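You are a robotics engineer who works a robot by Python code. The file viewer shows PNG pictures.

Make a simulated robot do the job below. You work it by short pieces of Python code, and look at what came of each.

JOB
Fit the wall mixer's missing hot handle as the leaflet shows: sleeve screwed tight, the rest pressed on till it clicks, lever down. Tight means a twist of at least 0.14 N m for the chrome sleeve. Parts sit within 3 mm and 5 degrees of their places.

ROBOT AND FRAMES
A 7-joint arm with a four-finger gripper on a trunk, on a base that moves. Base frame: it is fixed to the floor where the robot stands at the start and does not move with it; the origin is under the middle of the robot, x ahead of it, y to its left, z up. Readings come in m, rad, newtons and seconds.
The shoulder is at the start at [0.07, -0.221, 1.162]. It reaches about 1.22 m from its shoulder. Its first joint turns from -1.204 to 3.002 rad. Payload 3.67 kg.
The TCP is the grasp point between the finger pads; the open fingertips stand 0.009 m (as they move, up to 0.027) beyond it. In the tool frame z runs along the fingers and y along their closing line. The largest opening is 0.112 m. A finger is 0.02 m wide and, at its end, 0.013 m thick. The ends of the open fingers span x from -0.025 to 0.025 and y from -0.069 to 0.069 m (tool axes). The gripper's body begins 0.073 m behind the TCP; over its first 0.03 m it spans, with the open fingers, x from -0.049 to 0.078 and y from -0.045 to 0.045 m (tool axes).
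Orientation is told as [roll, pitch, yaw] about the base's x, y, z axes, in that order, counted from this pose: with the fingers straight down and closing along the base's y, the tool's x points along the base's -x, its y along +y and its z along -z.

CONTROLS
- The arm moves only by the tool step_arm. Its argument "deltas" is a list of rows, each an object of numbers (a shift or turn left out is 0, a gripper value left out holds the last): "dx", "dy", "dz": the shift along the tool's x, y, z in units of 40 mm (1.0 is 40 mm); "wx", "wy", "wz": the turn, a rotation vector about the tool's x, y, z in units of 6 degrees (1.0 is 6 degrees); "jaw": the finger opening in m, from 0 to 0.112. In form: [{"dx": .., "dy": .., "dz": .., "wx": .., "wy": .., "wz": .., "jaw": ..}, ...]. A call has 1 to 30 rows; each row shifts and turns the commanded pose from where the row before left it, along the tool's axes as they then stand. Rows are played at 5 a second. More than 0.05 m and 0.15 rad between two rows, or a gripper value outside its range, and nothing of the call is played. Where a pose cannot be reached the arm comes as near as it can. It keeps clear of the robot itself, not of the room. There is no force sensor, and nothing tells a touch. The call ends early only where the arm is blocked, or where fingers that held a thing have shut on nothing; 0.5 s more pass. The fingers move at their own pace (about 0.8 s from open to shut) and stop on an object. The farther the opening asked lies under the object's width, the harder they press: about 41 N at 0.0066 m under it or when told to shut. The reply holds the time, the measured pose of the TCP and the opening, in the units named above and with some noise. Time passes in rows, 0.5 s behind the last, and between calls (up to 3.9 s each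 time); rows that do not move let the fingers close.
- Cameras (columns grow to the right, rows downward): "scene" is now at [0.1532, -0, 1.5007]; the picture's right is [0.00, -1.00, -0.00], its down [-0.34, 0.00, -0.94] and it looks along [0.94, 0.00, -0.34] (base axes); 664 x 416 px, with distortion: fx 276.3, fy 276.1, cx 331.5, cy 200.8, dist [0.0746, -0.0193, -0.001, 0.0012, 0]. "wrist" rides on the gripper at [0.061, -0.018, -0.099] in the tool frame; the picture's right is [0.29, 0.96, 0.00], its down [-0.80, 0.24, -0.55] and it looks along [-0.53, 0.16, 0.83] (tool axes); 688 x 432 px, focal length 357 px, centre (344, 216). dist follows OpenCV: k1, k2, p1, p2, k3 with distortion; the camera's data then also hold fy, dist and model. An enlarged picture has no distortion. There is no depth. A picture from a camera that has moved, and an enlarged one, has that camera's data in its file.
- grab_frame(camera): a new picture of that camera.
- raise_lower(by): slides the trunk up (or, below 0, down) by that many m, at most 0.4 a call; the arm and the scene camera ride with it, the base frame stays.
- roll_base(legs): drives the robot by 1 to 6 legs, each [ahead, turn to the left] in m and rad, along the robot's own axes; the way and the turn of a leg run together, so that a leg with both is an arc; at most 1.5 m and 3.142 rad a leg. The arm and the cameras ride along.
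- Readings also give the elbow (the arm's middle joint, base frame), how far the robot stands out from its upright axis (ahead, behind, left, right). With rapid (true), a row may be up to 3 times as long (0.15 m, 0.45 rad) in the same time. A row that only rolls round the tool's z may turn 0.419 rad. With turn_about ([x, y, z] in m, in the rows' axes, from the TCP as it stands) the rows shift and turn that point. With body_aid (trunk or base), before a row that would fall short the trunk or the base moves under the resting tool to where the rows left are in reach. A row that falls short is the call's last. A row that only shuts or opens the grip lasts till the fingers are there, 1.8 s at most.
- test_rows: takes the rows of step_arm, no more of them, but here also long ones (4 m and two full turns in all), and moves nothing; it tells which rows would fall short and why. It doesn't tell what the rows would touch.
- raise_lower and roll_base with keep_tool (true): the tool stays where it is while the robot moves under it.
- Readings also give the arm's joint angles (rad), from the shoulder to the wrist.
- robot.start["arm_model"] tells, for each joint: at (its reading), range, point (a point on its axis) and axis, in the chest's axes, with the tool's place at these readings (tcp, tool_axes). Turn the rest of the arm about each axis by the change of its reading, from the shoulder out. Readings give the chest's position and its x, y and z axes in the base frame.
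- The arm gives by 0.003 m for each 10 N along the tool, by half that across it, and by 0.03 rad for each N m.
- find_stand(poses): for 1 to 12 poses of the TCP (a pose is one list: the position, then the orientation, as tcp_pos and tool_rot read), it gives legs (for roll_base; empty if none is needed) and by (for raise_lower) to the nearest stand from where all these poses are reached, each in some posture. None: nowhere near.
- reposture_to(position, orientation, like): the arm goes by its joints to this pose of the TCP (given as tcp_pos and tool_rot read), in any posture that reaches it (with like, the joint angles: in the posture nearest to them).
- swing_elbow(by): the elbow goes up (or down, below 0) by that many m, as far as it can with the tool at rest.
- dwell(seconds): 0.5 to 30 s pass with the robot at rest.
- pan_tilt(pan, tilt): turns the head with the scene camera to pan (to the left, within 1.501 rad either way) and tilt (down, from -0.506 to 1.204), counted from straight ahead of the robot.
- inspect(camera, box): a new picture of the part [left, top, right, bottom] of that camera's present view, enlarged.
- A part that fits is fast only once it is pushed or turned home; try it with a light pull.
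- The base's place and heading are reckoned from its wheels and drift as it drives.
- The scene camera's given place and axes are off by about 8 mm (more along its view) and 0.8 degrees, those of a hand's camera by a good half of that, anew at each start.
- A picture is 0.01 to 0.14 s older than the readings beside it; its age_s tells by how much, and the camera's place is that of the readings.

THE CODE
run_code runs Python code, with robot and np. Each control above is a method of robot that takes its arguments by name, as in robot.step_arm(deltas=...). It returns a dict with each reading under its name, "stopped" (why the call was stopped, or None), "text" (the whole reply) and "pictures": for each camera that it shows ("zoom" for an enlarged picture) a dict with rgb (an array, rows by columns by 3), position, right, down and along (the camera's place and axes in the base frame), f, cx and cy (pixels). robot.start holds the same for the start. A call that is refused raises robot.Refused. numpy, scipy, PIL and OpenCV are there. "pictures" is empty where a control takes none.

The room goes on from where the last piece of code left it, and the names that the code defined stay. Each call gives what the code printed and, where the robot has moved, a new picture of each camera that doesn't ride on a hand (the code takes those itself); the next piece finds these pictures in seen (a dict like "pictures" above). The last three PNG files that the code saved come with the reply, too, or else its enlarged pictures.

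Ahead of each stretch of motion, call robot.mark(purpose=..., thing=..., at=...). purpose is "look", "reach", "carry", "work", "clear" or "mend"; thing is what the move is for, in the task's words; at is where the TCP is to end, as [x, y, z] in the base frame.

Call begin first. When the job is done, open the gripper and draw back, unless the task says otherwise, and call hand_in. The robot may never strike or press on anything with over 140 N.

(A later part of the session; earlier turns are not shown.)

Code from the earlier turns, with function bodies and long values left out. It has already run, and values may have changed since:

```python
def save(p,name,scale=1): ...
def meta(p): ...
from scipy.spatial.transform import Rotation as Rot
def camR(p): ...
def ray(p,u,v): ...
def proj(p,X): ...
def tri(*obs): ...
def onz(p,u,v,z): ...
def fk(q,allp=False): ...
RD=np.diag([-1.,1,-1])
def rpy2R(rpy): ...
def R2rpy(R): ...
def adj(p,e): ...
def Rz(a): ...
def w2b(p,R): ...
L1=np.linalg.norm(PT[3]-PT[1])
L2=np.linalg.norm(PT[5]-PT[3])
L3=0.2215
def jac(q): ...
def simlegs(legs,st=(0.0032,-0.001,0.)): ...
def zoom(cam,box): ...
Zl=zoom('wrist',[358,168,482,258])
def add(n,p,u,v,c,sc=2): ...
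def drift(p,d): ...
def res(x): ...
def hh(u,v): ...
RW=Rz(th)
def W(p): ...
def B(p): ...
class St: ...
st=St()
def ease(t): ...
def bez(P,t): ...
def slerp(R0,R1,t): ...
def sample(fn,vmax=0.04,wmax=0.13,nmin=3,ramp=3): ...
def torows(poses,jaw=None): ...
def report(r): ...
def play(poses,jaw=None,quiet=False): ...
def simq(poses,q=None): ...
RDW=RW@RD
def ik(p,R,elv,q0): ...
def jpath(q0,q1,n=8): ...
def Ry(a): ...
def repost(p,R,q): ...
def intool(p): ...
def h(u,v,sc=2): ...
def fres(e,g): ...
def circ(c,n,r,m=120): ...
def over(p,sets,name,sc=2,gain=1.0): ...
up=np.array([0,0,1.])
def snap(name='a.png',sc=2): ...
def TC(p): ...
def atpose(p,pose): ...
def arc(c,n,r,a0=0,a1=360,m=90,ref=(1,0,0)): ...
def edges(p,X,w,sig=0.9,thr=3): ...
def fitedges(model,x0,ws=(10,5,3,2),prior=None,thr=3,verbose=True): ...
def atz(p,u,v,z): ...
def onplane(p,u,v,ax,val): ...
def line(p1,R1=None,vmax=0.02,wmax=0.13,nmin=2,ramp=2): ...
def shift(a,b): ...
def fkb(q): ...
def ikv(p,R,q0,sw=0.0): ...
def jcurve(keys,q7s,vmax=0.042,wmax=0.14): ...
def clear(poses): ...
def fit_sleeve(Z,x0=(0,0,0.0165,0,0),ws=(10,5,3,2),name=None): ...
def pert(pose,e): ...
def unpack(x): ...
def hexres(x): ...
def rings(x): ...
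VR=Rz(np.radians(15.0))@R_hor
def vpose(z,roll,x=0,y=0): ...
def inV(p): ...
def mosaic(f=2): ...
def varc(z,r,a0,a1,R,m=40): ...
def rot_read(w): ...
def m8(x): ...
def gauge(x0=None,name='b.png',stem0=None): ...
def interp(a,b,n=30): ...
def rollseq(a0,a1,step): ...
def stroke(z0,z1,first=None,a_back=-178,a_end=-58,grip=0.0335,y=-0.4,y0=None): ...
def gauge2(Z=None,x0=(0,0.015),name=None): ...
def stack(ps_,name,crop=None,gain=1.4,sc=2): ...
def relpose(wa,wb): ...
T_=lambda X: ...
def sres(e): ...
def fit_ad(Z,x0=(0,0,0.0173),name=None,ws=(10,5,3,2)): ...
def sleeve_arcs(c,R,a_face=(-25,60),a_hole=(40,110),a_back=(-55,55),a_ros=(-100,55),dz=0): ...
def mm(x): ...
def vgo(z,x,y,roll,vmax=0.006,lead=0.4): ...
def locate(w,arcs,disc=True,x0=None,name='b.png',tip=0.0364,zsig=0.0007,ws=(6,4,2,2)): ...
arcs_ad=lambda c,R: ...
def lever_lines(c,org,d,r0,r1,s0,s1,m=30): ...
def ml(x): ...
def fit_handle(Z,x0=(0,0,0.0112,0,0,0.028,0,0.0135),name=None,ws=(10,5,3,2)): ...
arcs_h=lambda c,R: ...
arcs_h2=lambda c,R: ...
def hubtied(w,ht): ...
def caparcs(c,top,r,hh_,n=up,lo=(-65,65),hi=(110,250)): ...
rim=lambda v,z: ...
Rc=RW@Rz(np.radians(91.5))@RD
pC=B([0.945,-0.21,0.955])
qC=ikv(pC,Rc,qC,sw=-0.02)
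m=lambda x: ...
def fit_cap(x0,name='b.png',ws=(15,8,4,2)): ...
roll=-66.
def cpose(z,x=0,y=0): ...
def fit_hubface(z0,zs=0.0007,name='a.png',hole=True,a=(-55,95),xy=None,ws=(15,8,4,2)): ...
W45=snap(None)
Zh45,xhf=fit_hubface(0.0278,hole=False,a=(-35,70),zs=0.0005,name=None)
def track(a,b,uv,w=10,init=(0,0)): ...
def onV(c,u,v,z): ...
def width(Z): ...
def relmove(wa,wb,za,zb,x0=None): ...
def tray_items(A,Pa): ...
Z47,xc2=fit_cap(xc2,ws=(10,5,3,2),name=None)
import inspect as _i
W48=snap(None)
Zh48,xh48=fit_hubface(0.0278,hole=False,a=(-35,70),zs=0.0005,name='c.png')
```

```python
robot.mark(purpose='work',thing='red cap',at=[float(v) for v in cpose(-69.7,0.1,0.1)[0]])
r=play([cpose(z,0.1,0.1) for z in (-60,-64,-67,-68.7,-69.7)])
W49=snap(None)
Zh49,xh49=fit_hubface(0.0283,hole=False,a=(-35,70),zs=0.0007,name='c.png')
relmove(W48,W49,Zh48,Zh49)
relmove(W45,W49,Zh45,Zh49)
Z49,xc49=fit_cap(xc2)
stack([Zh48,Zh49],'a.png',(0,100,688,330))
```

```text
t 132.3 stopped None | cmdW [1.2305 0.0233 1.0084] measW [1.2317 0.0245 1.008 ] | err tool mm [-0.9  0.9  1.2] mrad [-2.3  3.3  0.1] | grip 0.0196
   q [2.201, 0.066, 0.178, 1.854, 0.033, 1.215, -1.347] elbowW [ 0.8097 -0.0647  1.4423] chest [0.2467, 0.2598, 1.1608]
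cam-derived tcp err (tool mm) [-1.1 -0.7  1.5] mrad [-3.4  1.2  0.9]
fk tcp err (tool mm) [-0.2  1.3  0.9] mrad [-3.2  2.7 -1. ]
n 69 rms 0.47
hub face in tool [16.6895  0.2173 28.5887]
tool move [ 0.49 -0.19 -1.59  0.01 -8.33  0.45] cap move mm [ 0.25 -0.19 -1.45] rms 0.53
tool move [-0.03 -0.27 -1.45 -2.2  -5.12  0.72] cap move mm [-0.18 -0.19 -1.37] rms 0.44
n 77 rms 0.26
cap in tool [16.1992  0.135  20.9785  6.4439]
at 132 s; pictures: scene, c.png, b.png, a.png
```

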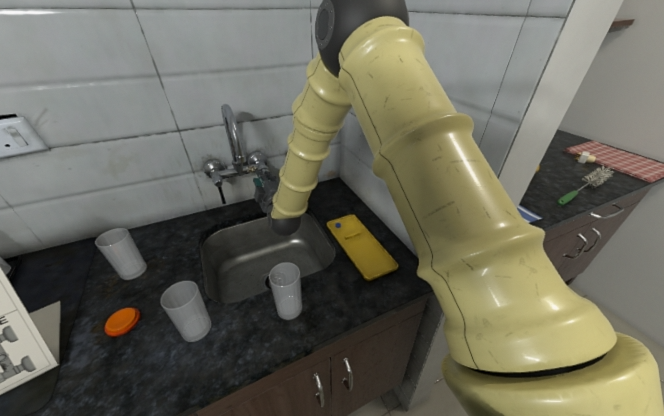

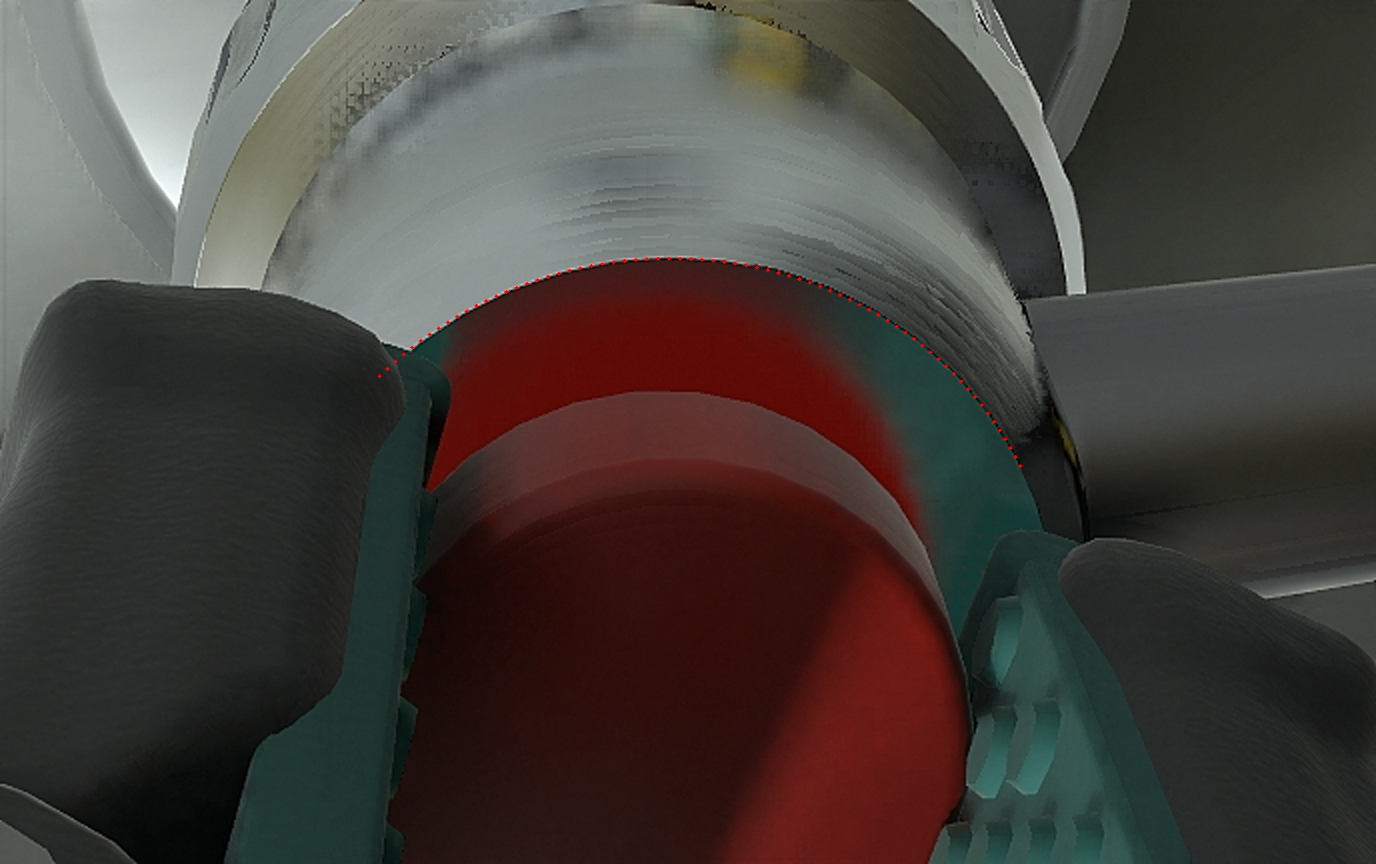

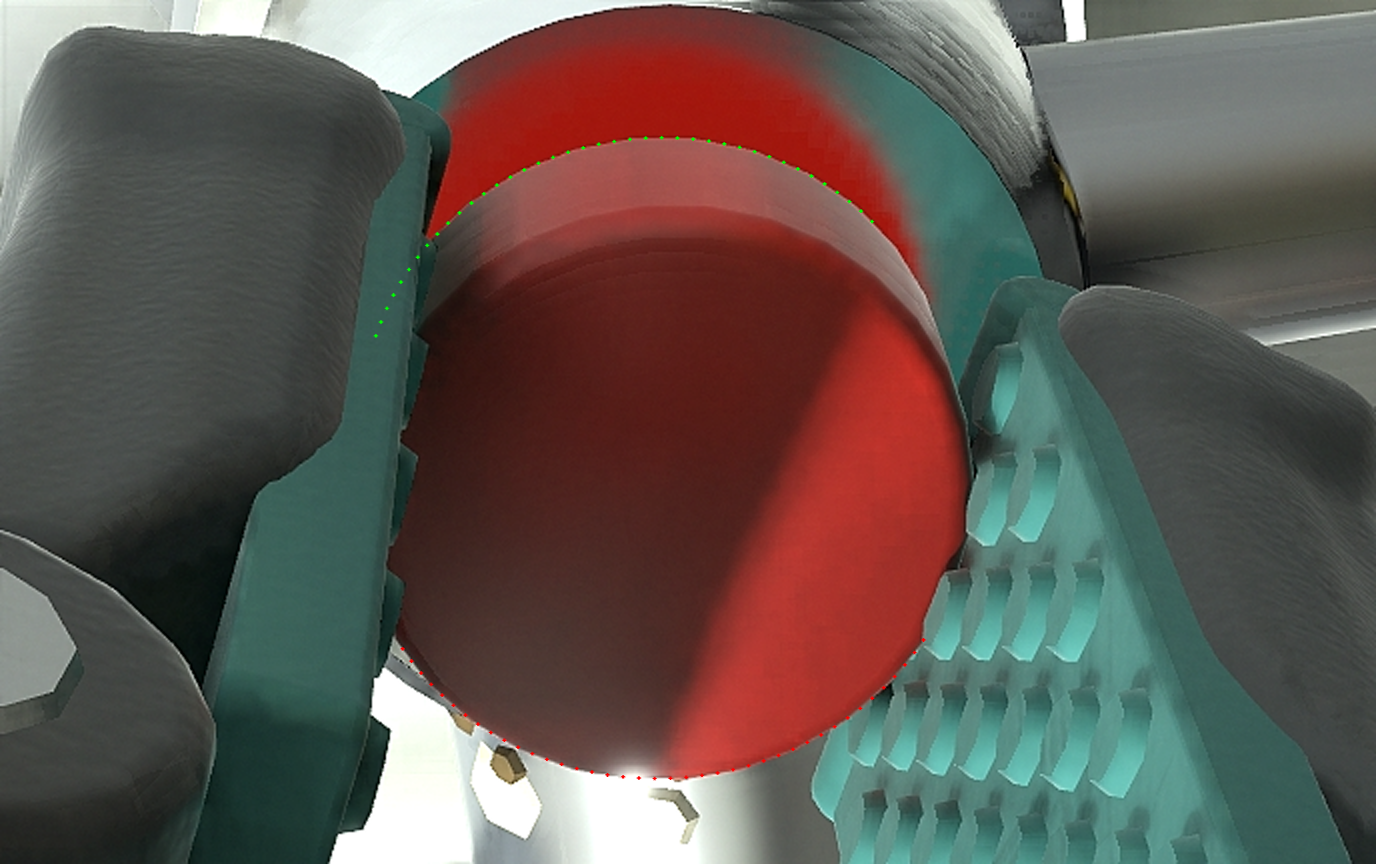

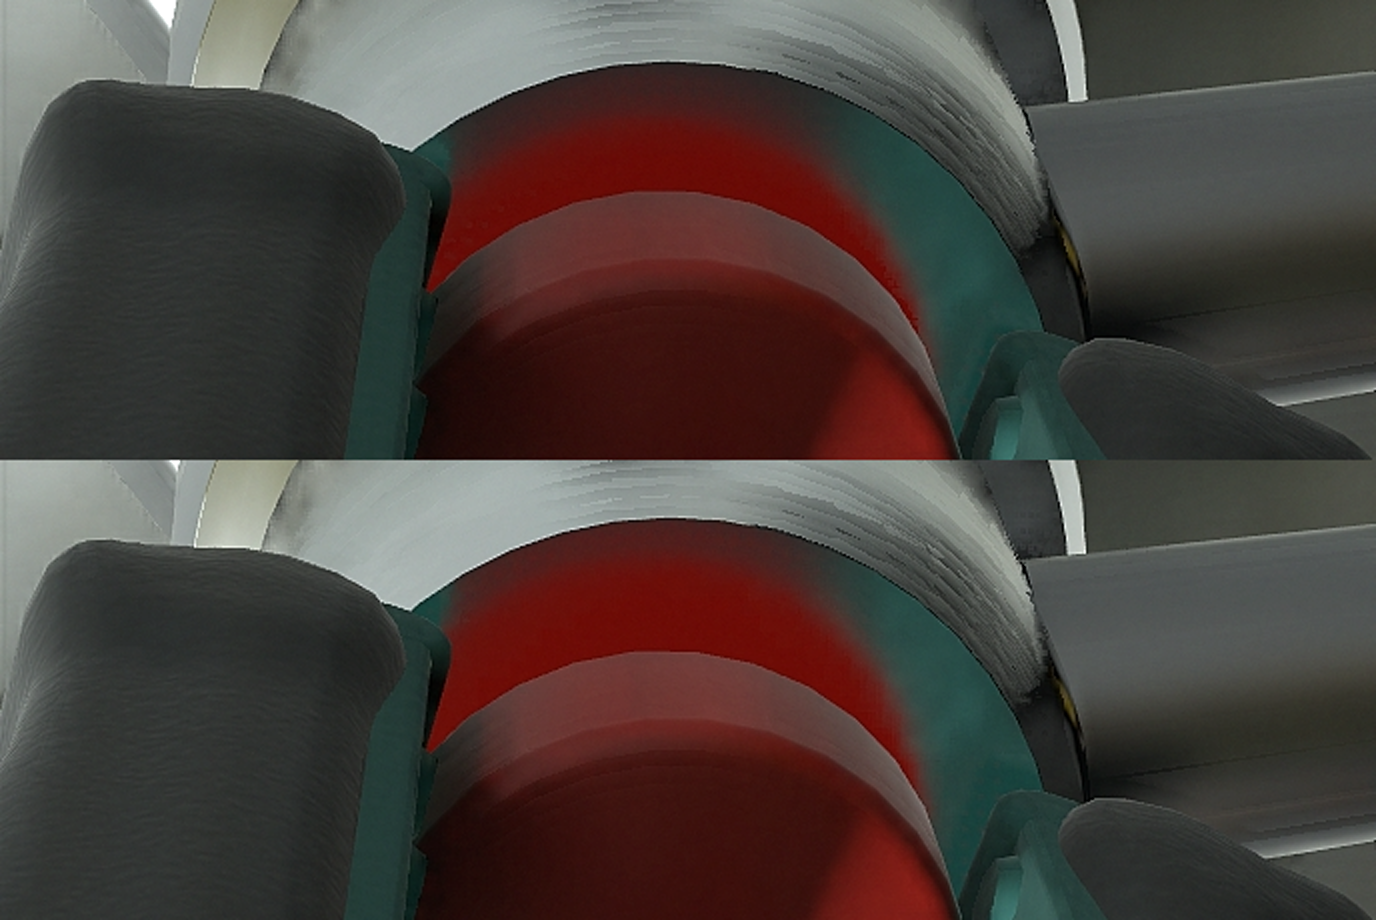

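```python
for p,R,rd in st.log[-14:]:
    print(round(rd['time'],1) if 'time' in rd else list(rd.keys())[:5], W(p).round(4), Rot.from_matrix(RDW.T@R).as_rotvec().round(3), np.round(rd['joint angles'],2))
print(qC,W(pC))
```

```text
['stopped', 'text', 't', 'tcp_pos', 'tool_rot'] [1.2164 0.008  1.0015] [-2.211  0.     2.211] [ 2.2  -0.31 -0.17  1.89  0.13  1.22 -2.88]
['stopped', 'text', 't', 'tcp_pos', 'tool_rot'] [ 0.945 -0.21   0.955] [-0.    -0.    -1.597] [ 2.57  0.22 -0.2   2.   -0.13 -0.54 -1.79]
['stopped', 'text', 't', 'tcp_pos', 'tool_rot'] [ 0.945  -0.224   0.8875] [-0.    -0.    -1.597] [ 2.46  0.26 -0.2   1.98 -0.15 -0.44 -1.79]
['stopped', 'text', 't', 'tcp_pos', 'tool_rot'] [ 0.9445 -0.2247  0.875 ] [-0.    -0.    -1.597] [ 2.44  0.26 -0.2   1.98 -0.16 -0.43 -1.78]
['stopped', 'text', 't', 'tcp_pos', 'tool_rot'] [1.2162 0.0225 1.0083] [ 0.889 -1.385 -0.903] [ 2.21  0.07  0.18  1.89  0.03  1.24 -1.35]
['stopped', 'text', 't', 'tcp_pos', 'tool_rot'] [1.2252 0.0234 1.0077] [ 0.889 -1.385 -0.903] [ 2.2   0.07  0.18  1.87  0.03  1.23 -1.35]
['stopped', 'text', 't', 'tcp_pos', 'tool_rot'] [1.2376 0.0233 1.0084] [ 0.889 -1.385 -0.903] [ 2.2   0.07  0.18  1.85  0.04  1.21 -1.35]
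['stopped', 'text', 't', 'tcp_pos', 'tool_rot'] [1.229  0.0232 1.0084] [ 0.889 -1.385 -0.903] [ 2.2   0.07  0.18  1.86  0.04  1.22 -1.35]
['stopped', 'text', 't', 'tcp_pos', 'tool_rot'] [1.2162 0.0231 1.0082] [ 0.889 -1.385 -0.903] [ 2.21  0.07  0.18  1.89  0.04  1.24 -1.34]
['stopped', 'text', 't', 'tcp_pos', 'tool_rot'] [1.2392 0.0234 1.0083] [ 0.889 -1.385 -0.903] [ 2.19  0.07  0.18  1.84  0.04  1.21 -1.35]
['stopped', 'text', 't', 'tcp_pos', 'tool_rot'] [1.2309 0.0233 1.0083] [ 0.889 -1.385 -0.903] [ 2.2   0.07  0.18  1.85  0.03  1.22 -1.35]
['stopped', 'text', 't', 'tcp_pos', 'tool_rot'] [1.2082 0.023  1.0083] [ 0.889 -1.385 -0.903] [ 2.22  0.07  0.18  1.91  0.04  1.26 -1.34]
['stopped', 'text', 't', 'tcp_pos', 'tool_rot'] [1.2437 0.0234 1.0084] [ 0.889 -1.385 -0.903] [ 2.2   0.07  0.18  1.84  0.04  1.2  -1.35]
['stopped', 'text', 't', 'tcp_pos', 'tool_rot'] [1.2305 0.0233 1.0084] [ 0.889 -1.385 -0.903] [ 2.2   0.07  0.18  1.85  0.03  1.22 -1.35]
[ 2.5689  0.2    -0.2116  2.0049 -0.0971 -0.5376 -1.8121] [ 0.945 -0.21   0.955]
at 132 s; pictures: none, as the robot has not moved
```

```python
pT=B([0.9445,-0.212,0.8865])
pre=[cpose(z,0.1,0.1) for z in (-73,-80)]
keys=[cpose(-80,0.1,0.1),cpose(-115,0,0),(B([1.14,-0.03,1.025]),RW@Ry(-1.15)@RD@Rz(np.radians(roll))),(pT+B([.02,.01,.15]),Rc),(pT+0.07*up,Rc),(pT,Rc)]
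path,Q=jcurve(keys,[(1.22,-1.35),(1.28,-1.35),(0.9,-1.35),(-0.6,-1.79),(-0.54,-1.79),(-0.44,-1.79)])
print(np.round(Q,2))
print('end err',(path[-1][0]-pT)*1000,Rot.from_matrix(Rc.T@path[-1][1]).as_rotvec()*1000)
path[-1]=(pT,Rc)
full=pre+path;print(len(full))
clear(full)
for q,e,w_ in simq(full)[::3]+simq(full)[-1:]: print(q.round(2),e.round(3))
print(robot.test_rows(deltas=torows(full))['text'])
```

```text
[[ 2.22 -0.08  0.06  1.88  0.08  1.23 -1.18]
 [ 2.25 -0.08  0.06  1.97  0.08  1.29 -1.17]
 [ 2.47 -0.01  0.01  2.08  0.01  0.76 -1.15]
 [ 2.66  0.13 -0.23  1.95  0.   -0.7  -1.88]
 [ 2.56  0.16 -0.24  2.    0.   -0.54 -1.9 ]
 [ 2.45  0.19 -0.22  2.    0.   -0.43 -1.9 ]]
end err [0. 0. 0.] [ 0. -0. -0.]
18
tcp [1.227 0.023 1.008] z [ 1.    0.01 -0.  ] glass: wr 0.111 body 0.216 cam 0.236 | spout: body 0.127 cam 0.172 | wall: cam 0.289 wr 0.355
tcp [1.22  0.023 1.008] z [ 1.    0.01 -0.  ] glass: wr 0.105 body 0.209 cam 0.230 | spout: body 0.131 cam 0.175 | wall: cam 0.288 wr 0.355
tcp [1.211 0.021 1.009] z [ 1.    0.01 -0.01] glass: wr 0.100 body 0.201 cam 0.223 | spout: body 0.135 cam 0.178 | wall: cam 0.286 wr 0.353
tcp [1.201 0.009 1.009] z [ 1.    0.   -0.09] glass: wr 0.105 body 0.196 cam 0.220 | spout: body 0.139 cam 0.185 | wall: cam 0.275 wr 0.342
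tcp [ 1.192 -0.01   1.006] z [ 0.98 -0.01 -0.21] glass: wr 0.123 body 0.198 cam 0.226 | spout: body 0.146 cam 0.196 | wall: cam 0.257 wr 0.326
tcp [ 1.183 -0.032  1.002] z [ 0.94 -0.03 -0.33] glass: wr 0.146 body 0.203 cam 0.236 | spout: body 0.158 cam 0.210 | wall: cam 0.237 wr 0.308
tcp [ 1.171 -0.055  0.996] z [ 0.89 -0.05 -0.45] glass: wr 0.169 body 0.209 cam 0.247 | spout: body 0.172 cam 0.226 | wall: cam 0.217 wr 0.290
tcp [ 1.155 -0.077  0.99 ] z [ 0.83 -0.07 -0.56] glass: wr 0.192 body 0.216 cam 0.259 | spout: body 0.189 cam 0.244 | wall: cam 0.197 wr 0.272
tcp [ 1.137 -0.098  0.985] z [ 0.75 -0.08 -0.66] glass: wr 0.214 body 0.222 cam 0.271 | spout: body 0.209 cam 0.263 | wall: cam 0.177 wr 0.254
tcp [ 1.115 -0.119  0.98 ] z [ 0.66 -0.09 -0.75] glass: wr 0.236 body 0.229 cam 0.283 | spout: body 0.229 cam 0.283 | wall: cam 0.158 wr 0.235
tcp [ 1.09  -0.139  0.976] z [ 0.55 -0.1  -0.83] glass: wr 0.256 body 0.236 cam 0.294 | spout: body 0.251 cam 0.303 | wall: cam 0.139 wr 0.216
tcp [ 1.063 -0.157  0.972] z [ 0.44 -0.09 -0.89] glass: wr 0.275 body 0.244 cam 0.305 | spout: body 0.274 cam 0.324 | wall: cam 0.120 wr 0.197
tcp [ 1.034 -0.174  0.968] z [ 0.32 -0.08 -0.94] glass: wr 0.292 body 0.251 cam 0.315 | spout: body 0.298 cam 0.346 | wall: cam 0.103 wr 0.177
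tcp [ 1.003 -0.189  0.962] z [ 0.2  -0.05 -0.98] glass: wr 0.306 body 0.258 cam 0.323 | spout: body 0.323 cam 0.368 | wall: cam 0.085 wr 0.157
tcp [ 0.97  -0.203  0.948] z [ 0.08 -0.02 -1.  ] glass: wr 0.313 body 0.262 cam 0.328 | spout: body 0.349 cam 0.392 | wall: cam 0.069 wr 0.136
tcp [ 0.95  -0.211  0.919] z [ 0.01 -0.   -1.  ] glass: wr 0.305 body 0.260 cam 0.327 | spout: body 0.371 cam 0.411 | wall: cam 0.059 wr 0.124
tcp [ 0.945 -0.212  0.896] z [ 0. -0. -1.] glass: wr 0.294 body 0.257 cam 0.324 | spout: body 0.380 cam 0.419 | wall: cam 0.058 wr 0.122
tcp [ 0.945 -0.212  0.886] z [ 0.  0. -1.] glass: wr 0.289 body 0.255 cam 0.323 | spout: body 0.383 cam 0.422 | wall: cam 0.058 wr 0.122
[ 2.2   0.07  0.18  1.86  0.03  1.23 -1.34] [ 0.81  -0.067  1.439]
[ 2.26  0.08  0.16  1.94  0.04  1.16 -1.36] [ 0.792 -0.074  1.465]
[ 2.4   0.08  0.05  1.99  0.1   0.71 -1.46] [ 0.747 -0.075  1.519]
[ 2.49  0.06 -0.08  2.    0.07  0.24 -1.55] [ 0.713 -0.069  1.552]
[ 2.55  0.11 -0.16  1.99 -0.03 -0.21 -1.66] [ 0.689 -0.099  1.568]
[ 2.51  0.22 -0.2   2.   -0.12 -0.48 -1.79] [ 0.697 -0.156  1.548]
[ 2.46  0.23 -0.19  2.   -0.13 -0.43 -1.79] [ 0.716 -0.163  1.529]
every row is in reach
at 132 s; pictures: scene
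```

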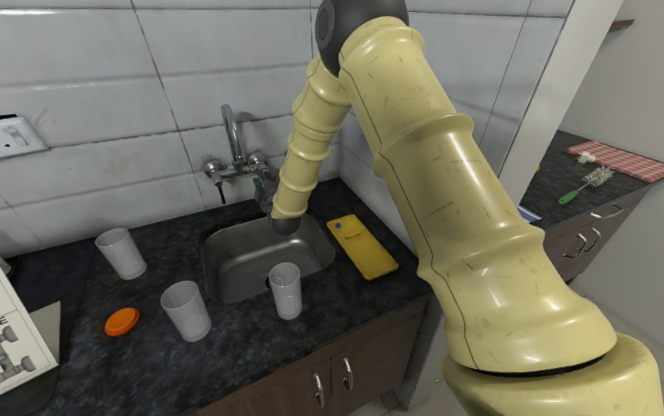

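```python
robot.mark(purpose='work',thing='red cap',at=[float(v) for v in cpose(-71.7,0.1,0.1)[0]])
r=play([cpose(z,0.1,0.1) for z in (-70.7,-71.7)])
W50=snap(None)
Zh50,xh50=fit_hubface(0.030,hole=False,a=(-35,70),zs=0.002,name=None)
relmove(W48,W50,Zh48,Zh50,x0=[0,0,-0.002])
stack([Zh48,Zh50],'a.png',(0,100,688,330))
```

```text
t 132.8 stopped None | cmdW [1.2285 0.0232 1.0084] measW [1.2283 0.023  1.0083] | err tool mm [ 0.3 -0.  -0.2] mrad [-2.3  3.3  0.1] | grip 0.0196
   q [2.204, 0.068, 0.178, 1.861, 0.033, 1.218, -1.347] elbowW [ 0.8076 -0.0659  1.4385] chest [0.2464, 0.2597, 1.1608]
cam-derived tcp err (tool mm) [-0.4 -2.2  0.8] mrad [-2.1  2.3  1.1]
fk tcp err (tool mm) [0.4 0.4 0.1] mrad [-3.6  3.9 -0.1]
n 71 rms 0.42
hub face in tool [16.5625  1.2906 31.386 ]
tool move [ 0.6  -1.14 -4.01  0.02 -9.3   0.54] cap move mm [ 0.34 -1.14 -3.86] rms 0.56
at 133 s; pictures: scene, a.png
```

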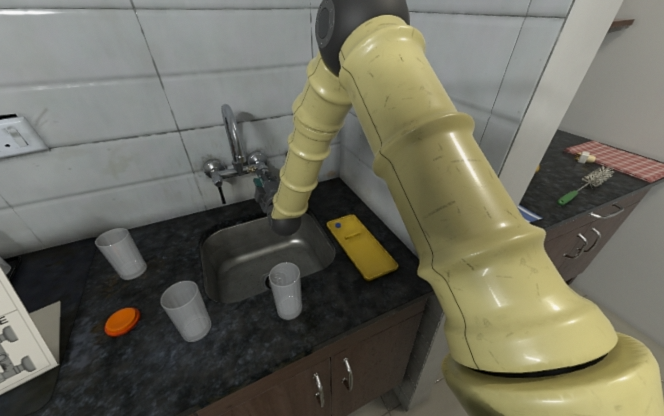

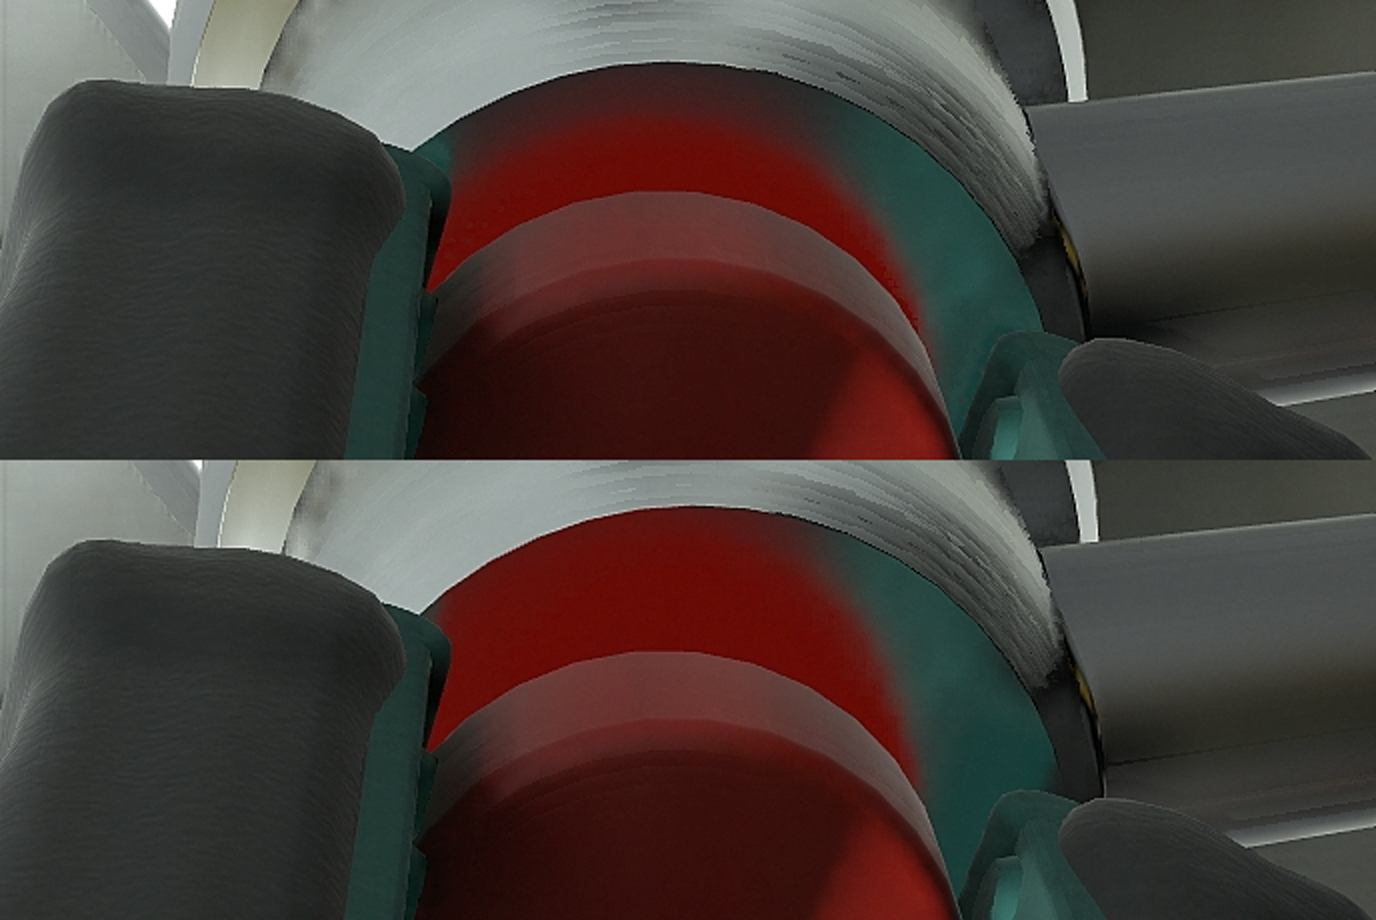

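```python
robot.mark(purpose='mend',thing='red cap',at=[float(v) for v in B([0.9445,-0.212,0.875])])
full=[cpose(-75,0.1,0.1),cpose(-81,0.1,0.1)]+path
r=play(full)
W51=snap('a.png')
Z51,xc51=fit_cap(xc2)
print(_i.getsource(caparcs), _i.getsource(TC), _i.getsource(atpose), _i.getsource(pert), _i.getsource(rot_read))
```

```text
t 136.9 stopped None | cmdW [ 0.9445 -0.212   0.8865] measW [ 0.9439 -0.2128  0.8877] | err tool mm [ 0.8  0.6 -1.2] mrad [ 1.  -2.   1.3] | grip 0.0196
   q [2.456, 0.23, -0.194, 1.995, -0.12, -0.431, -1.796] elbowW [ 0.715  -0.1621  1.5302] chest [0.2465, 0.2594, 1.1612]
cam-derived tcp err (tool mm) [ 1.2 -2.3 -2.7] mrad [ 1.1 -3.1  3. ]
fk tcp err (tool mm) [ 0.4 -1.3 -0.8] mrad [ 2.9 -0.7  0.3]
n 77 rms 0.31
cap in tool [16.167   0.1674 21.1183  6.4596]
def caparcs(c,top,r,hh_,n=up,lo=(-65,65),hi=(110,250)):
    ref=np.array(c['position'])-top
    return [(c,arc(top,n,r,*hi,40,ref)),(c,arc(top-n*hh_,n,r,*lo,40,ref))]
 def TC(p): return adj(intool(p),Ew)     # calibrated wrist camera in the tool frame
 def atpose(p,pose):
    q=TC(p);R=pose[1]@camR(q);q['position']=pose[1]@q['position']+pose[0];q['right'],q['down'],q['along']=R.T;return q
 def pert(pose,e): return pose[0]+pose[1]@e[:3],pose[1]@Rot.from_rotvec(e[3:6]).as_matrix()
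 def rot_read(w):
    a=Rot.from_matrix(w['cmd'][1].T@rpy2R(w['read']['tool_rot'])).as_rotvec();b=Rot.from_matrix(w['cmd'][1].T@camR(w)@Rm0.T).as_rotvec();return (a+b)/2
at 137 s; pictures: scene, a.png, b.png
```

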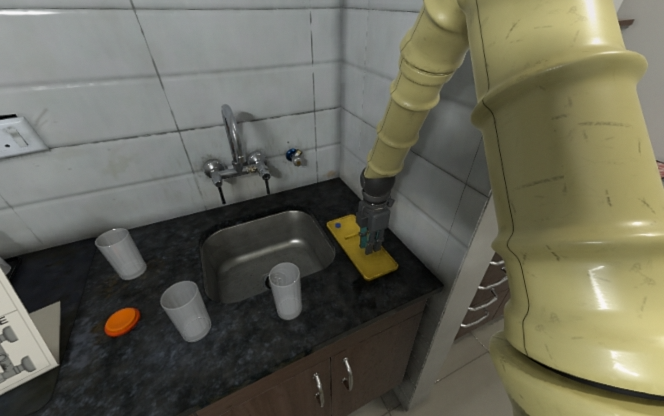

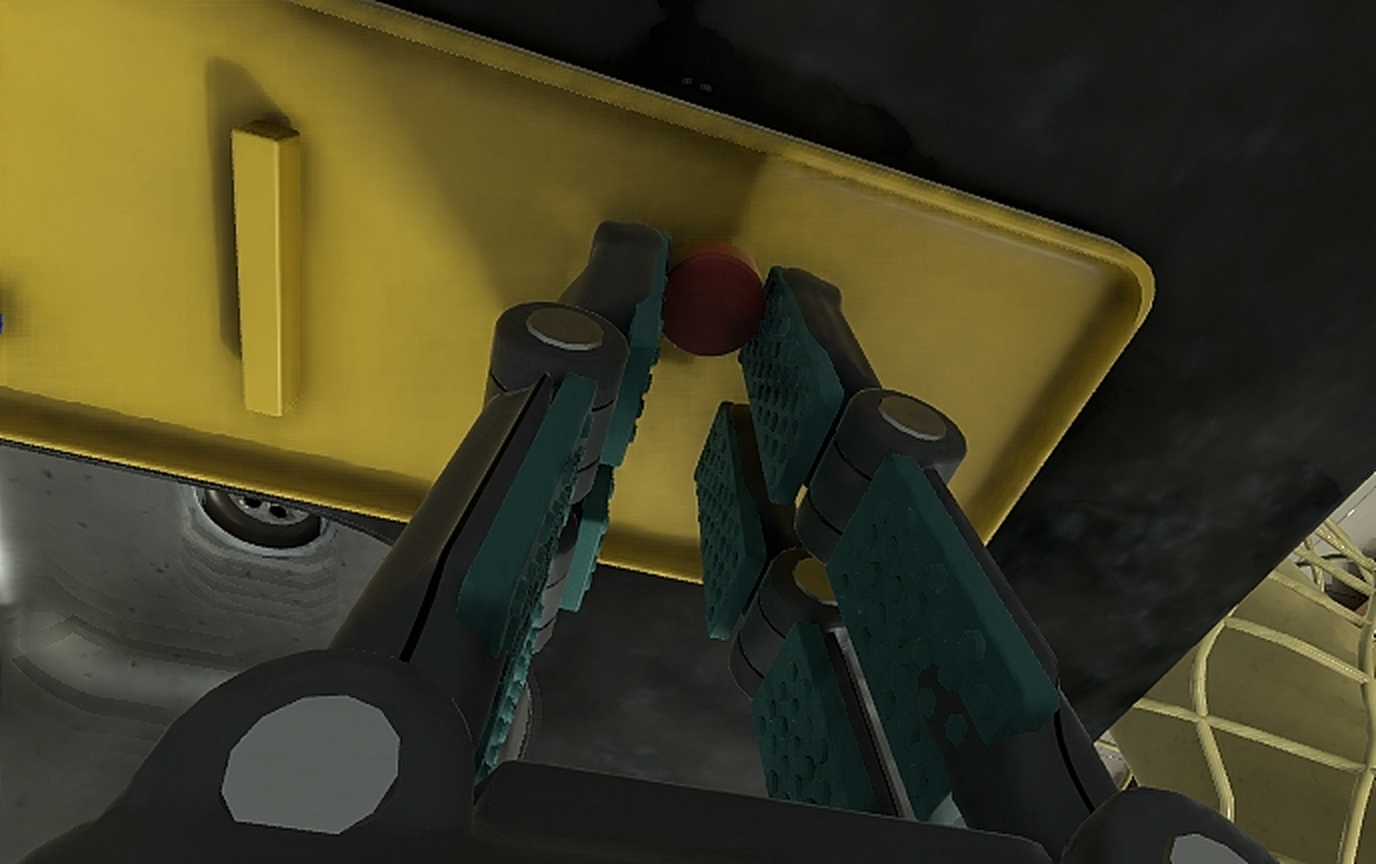

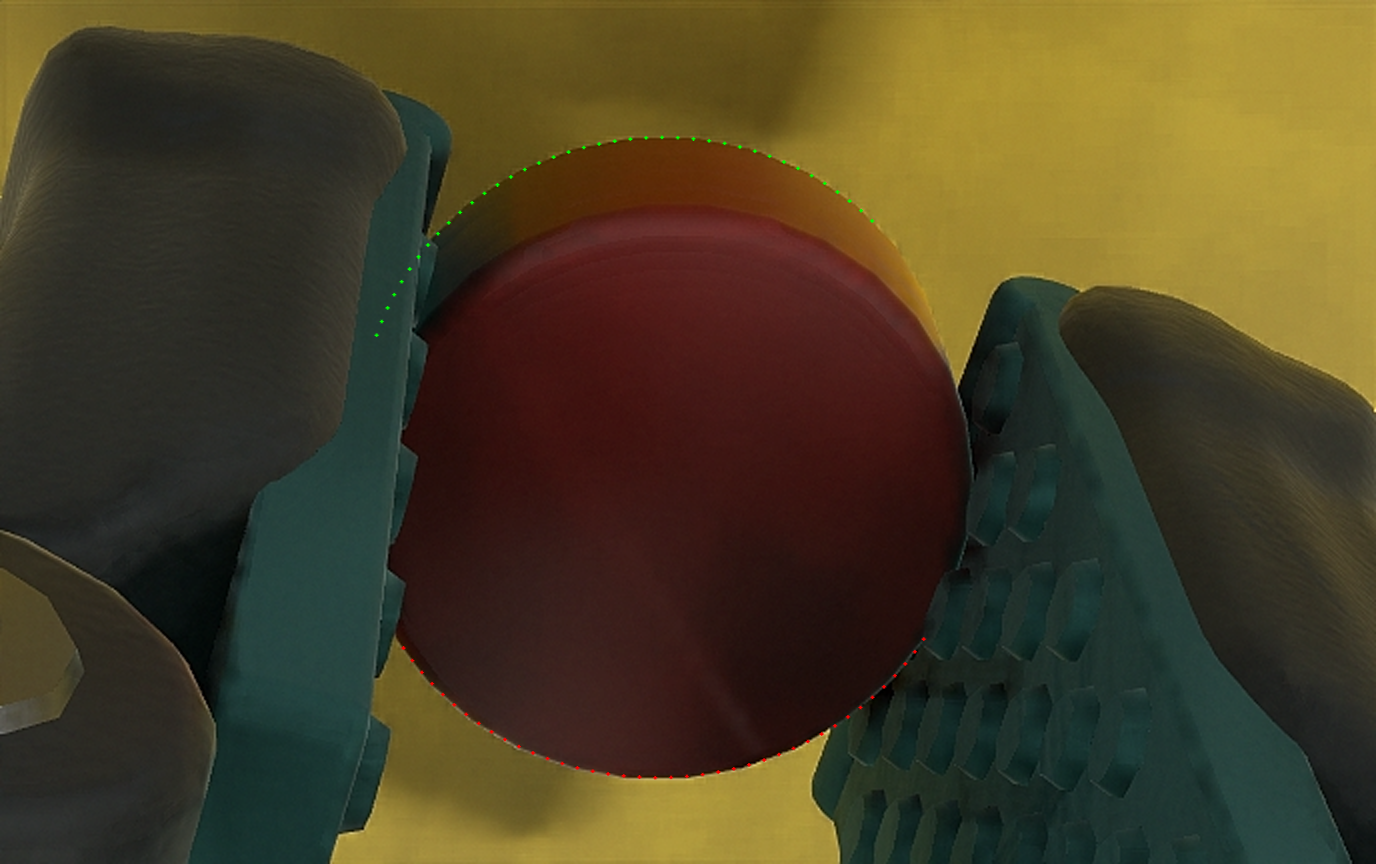

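```python
Zm51=zoom('scene',[215,140,325,209]);save(Zm51,'c.png',2)
P=lambda z:(B([0.9445,-0.212,z]),Rc)
r=play([P(0.882),P(0.878),P(0.8758),P(0.8745),P(0.8745),P(0.8745),P(0.8760),P(0.8772)],jaw=[None,None,None,None,None,0.029,None,None])
W52=snap('a.png')
Z52,xc52=fit_cap(np.r_[xc2[:2],0.0233,0.0064],ws=(25,15,8,4,2))
```

```text
t 139.1 stopped None | cmdW [ 0.9445 -0.212   0.8772] measW [ 0.9449 -0.2116  0.8778] | err tool mm [-0.4 -0.4 -0.6] mrad [-1.  -2.   1.3] | grip 0.0284
   q [2.438, 0.236, -0.19, 1.993, -0.124, -0.415, -1.792] elbowW [ 0.7223 -0.1622  1.5214] chest [0.2467, 0.2596, 1.1612]
cam-derived tcp err (tool mm) [ 1.  -2.  -0.9] mrad [ 0.2 -2.8  1.9]
fk tcp err (tool mm) [ 0.1 -1.2  0.7] mrad [ 3.  -2.6  1.6]
n 81 rms 0.24
cap in tool [16.3458 -0.0317 23.3005  6.3658]
at 139 s; pictures: scene, c.png, a.png, b.png
```

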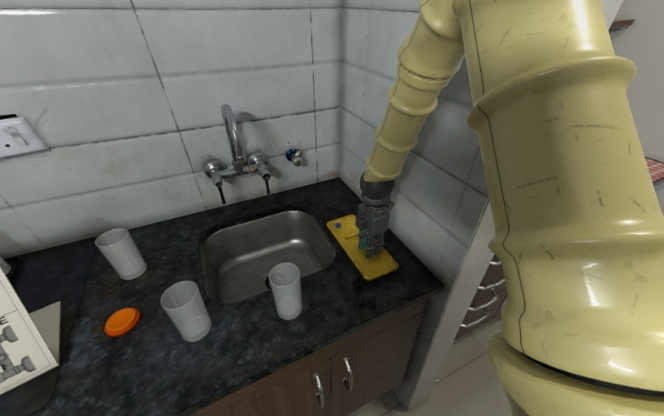

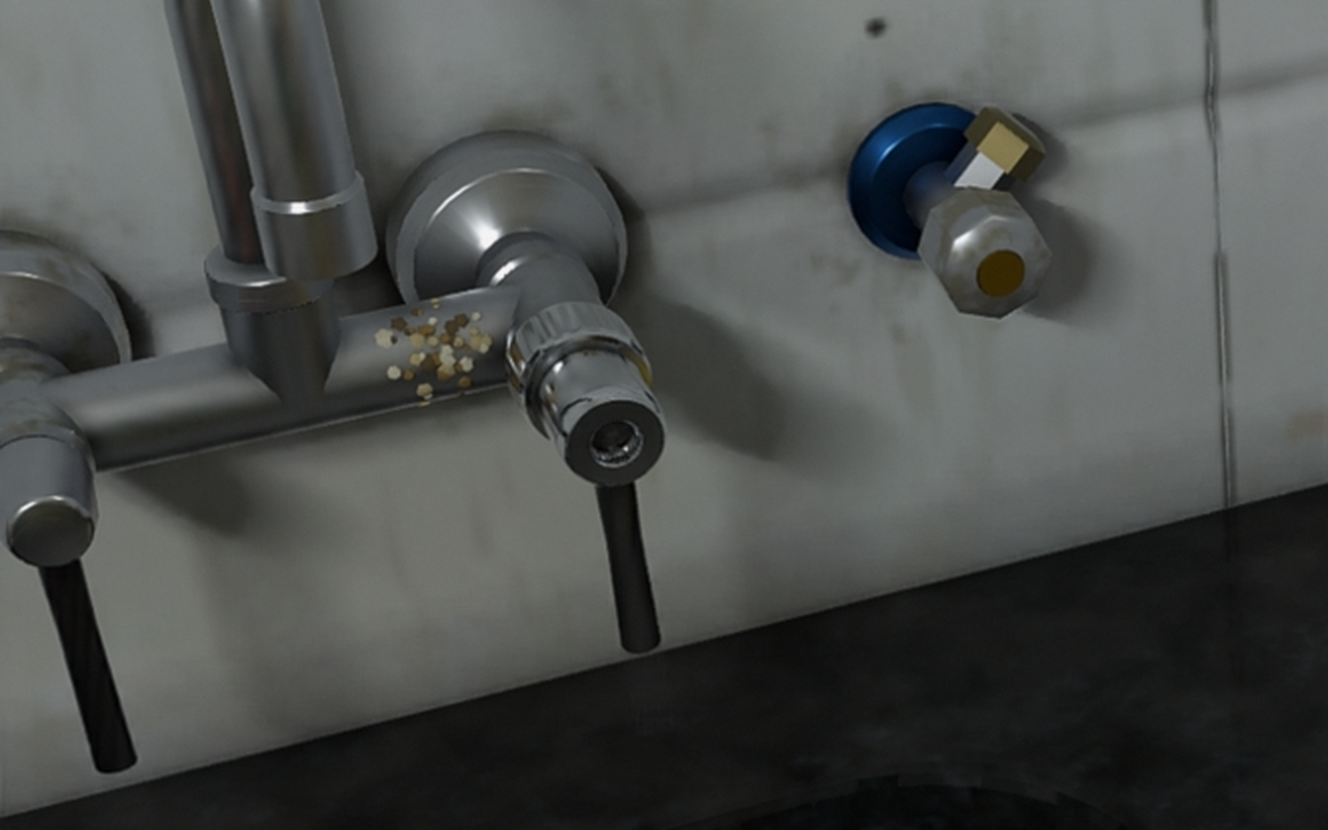

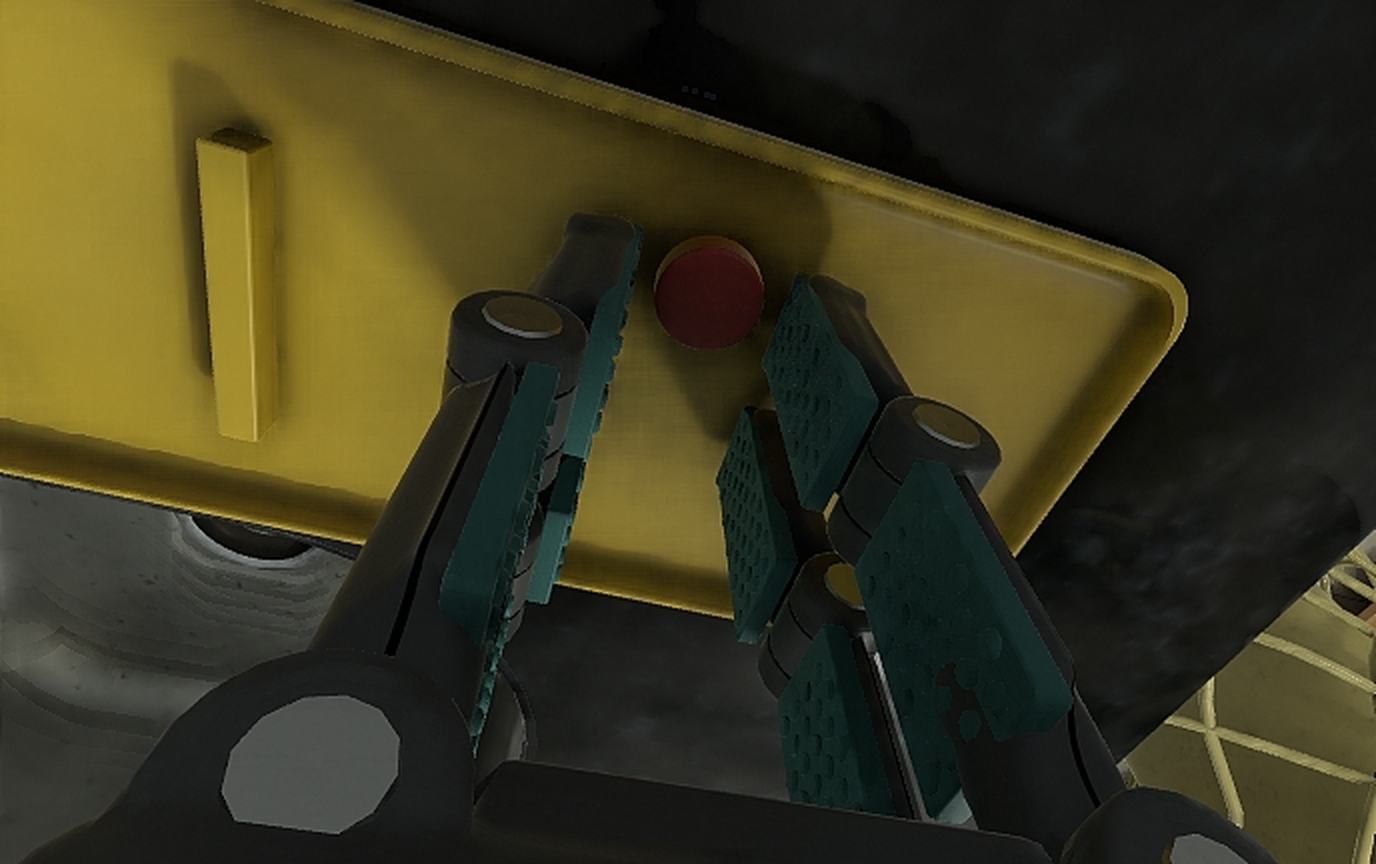

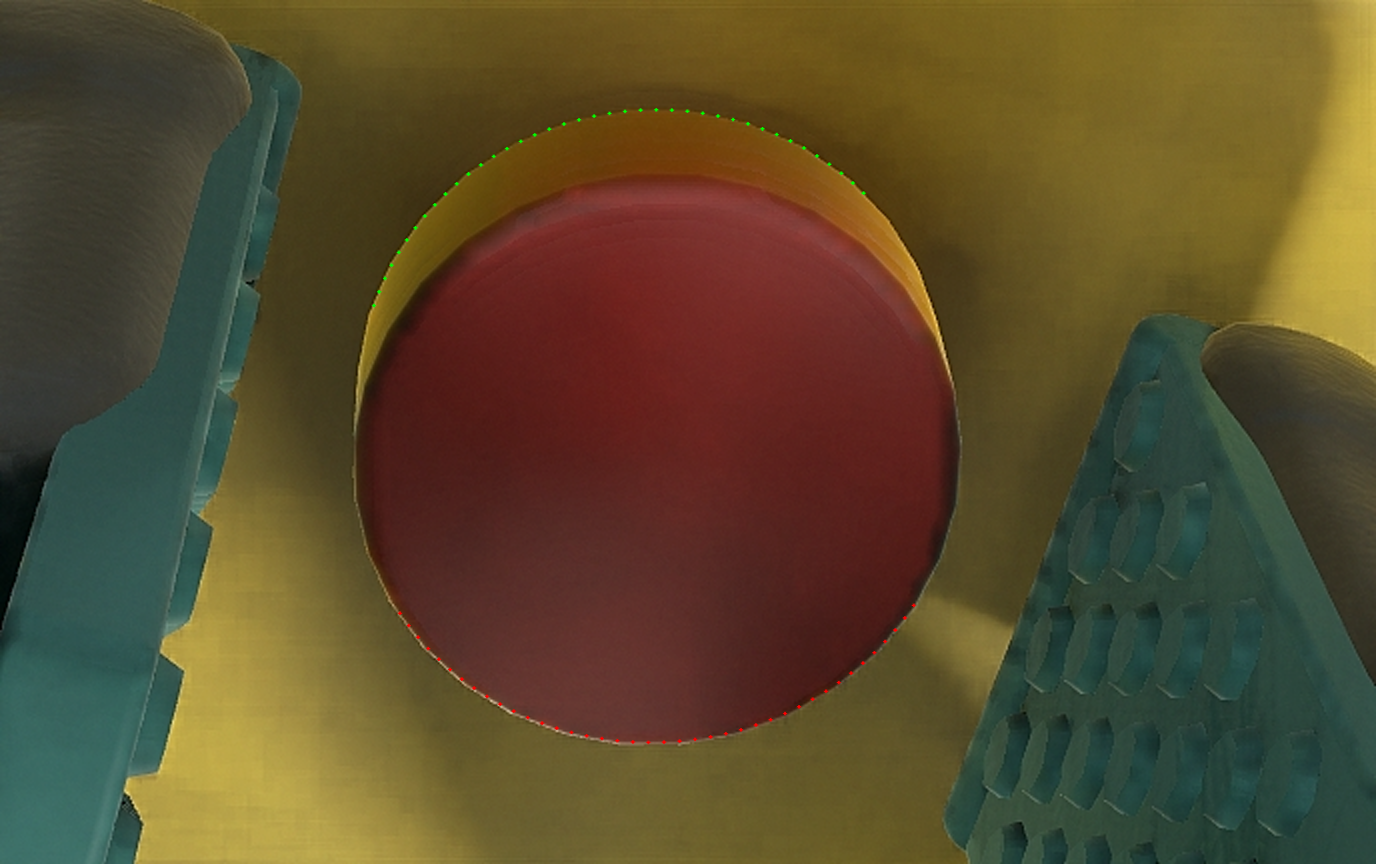

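```python
robot.mark(purpose='mend',thing='red cap',at=[float(v) for v in st.p])
r=play([P(0.8772)],jaw=0.013)
W53=snap(None)
Z53,xc53=fit_cap(xc52)
pT2=st.p.copy()
keys=[(pT2,Rc),(pT2+0.08*up,Rc),(pT2+B([.02,.01,.16]),Rc),(B([1.14,-0.03,1.025]),RW@Ry(-1.15)@RD@Rz(np.radians(roll))),cpose(-112,0,0),cpose(-85,0.1,0.1)]
```

```text
t 139.9 stopped None | cmdW [ 0.9445 -0.212   0.8772] measW [ 0.9454 -0.2115  0.8782] | err tool mm [-0.5 -0.9 -1. ] mrad [-1.  -4.   1.3] | grip 0.0198
   q [2.438, 0.236, -0.19, 1.991, -0.124, -0.419, -1.792] elbowW [ 0.7223 -0.1622  1.5214] chest [0.2466, 0.2596, 1.1612]
cam-derived tcp err (tool mm) [ 0.3 -1.8 -0.5] mrad [ 0.1 -3.2  2.5]
fk tcp err (tool mm) [ 0.4 -1.5  0.1] mrad [ 1.1 -2.7  1.6]
n 77 rms 0.29
cap in tool [16.7138  0.144  23.3172  6.4735]
at 140 s; pictures: scene, b.png
```

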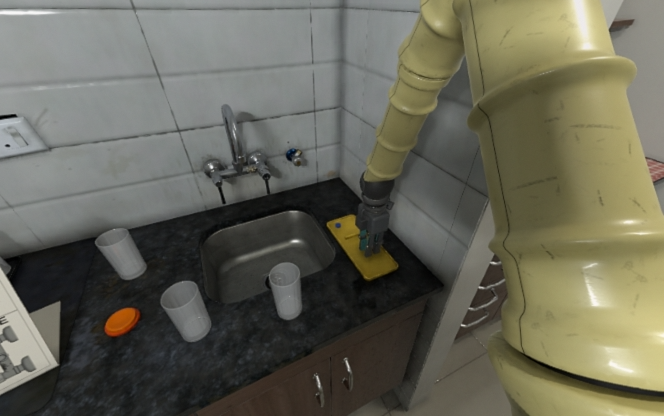

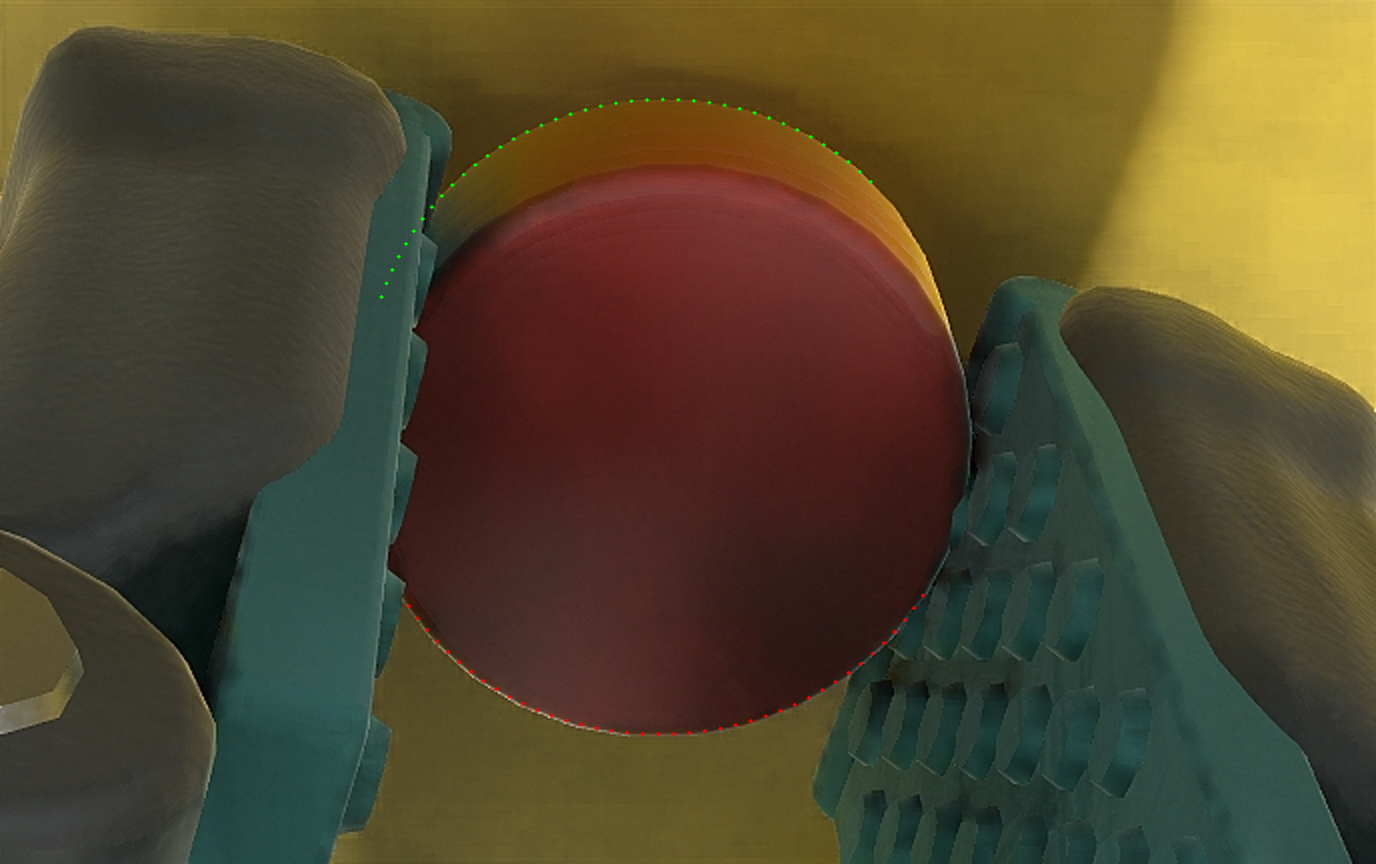

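```python
CO=np.array([0.01663,0.0002,0.0]);xc=xc53.copy()
keys=[(pT2,Rc),(pT2+0.08*up,Rc),(pT2+B([.02,.01,.16]),Rc),(B([1.14,-0.03,1.025]),RW@Ry(-1.15)@RD@Rz(np.radians(roll))),cpose(-112,0,0),cpose(-84,0.1,0.1)]
path,Q=jcurve(keys,[(-0.44,-1.79),(-0.54,-1.79),(-0.6,-1.79),(0.9,-1.35),(1.28,-1.35),(1.22,-1.35)])
path[-1]=cpose(-84,0.1,0.1)
S=simq(path);print(len(path),min(e[1] for _,e,_ in S),[round(inV(p)[2],1) for p,_ in path[-5:]])
t=robot.test_rows(deltas=torows(path))['text'];print(t)
assert 'every row' in t and min(e[1] for _,e,_ in S)>-0.22 and max(inV(p)[2] for p,_ in path)<-83.9
robot.mark(purpose='mend',thing='red cap',at=[float(v) for v in path[-1][0]])
r=play(path)
W54=snap(None)
Z54,xc54=fit_cap(xc53)
Zh54,xh54=fit_hubface(0.0435,hole=False,a=(-50,85),zs=0.0007,ws=(25,15,8,4,2))
print('hub - cap in V mm',(VR.T@st.R@np.r_[xh54[:2]-xc54[:2],0])*1000)
```

```text
16 -0.16235265355124193 [np.float64(-118.4), np.float64(-108.6), np.float64(-100.8), np.float64(-92.7), np.float64(-84.0)]
every row is in reach
t 143.6 stopped None | cmdW [1.2162 0.0236 1.0087] measW [1.2167 0.0241 1.0081] | err tool mm [-0.2  0.7  0.5] mrad [ 0.  -0.4 -2.9] | grip 0.0198
   q [2.211, 0.07, 0.18, 1.89, 0.03, 1.244, -1.351] elbowW [ 0.8059 -0.0686  1.4432] chest [0.2466, 0.2595, 1.1613]
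cam-derived tcp err (tool mm) [ 0.6 -1.5  0.7] mrad [-0.1 -0.  -3.7]
fk tcp err (tool mm) [-0.3  0.4  0.8] mrad [-0.3 -0.4 -3.1]
n 78 rms 0.31
cap in tool [16.8348  0.082  22.9924  6.4395]
n 71 rms 0.34
hub face in tool [16.844   1.1559 43.6295]
hub - cap in V mm [ 0.9848  0.4284 -0.    ]
at 144 s; pictures: scene, b.png, a.png
```

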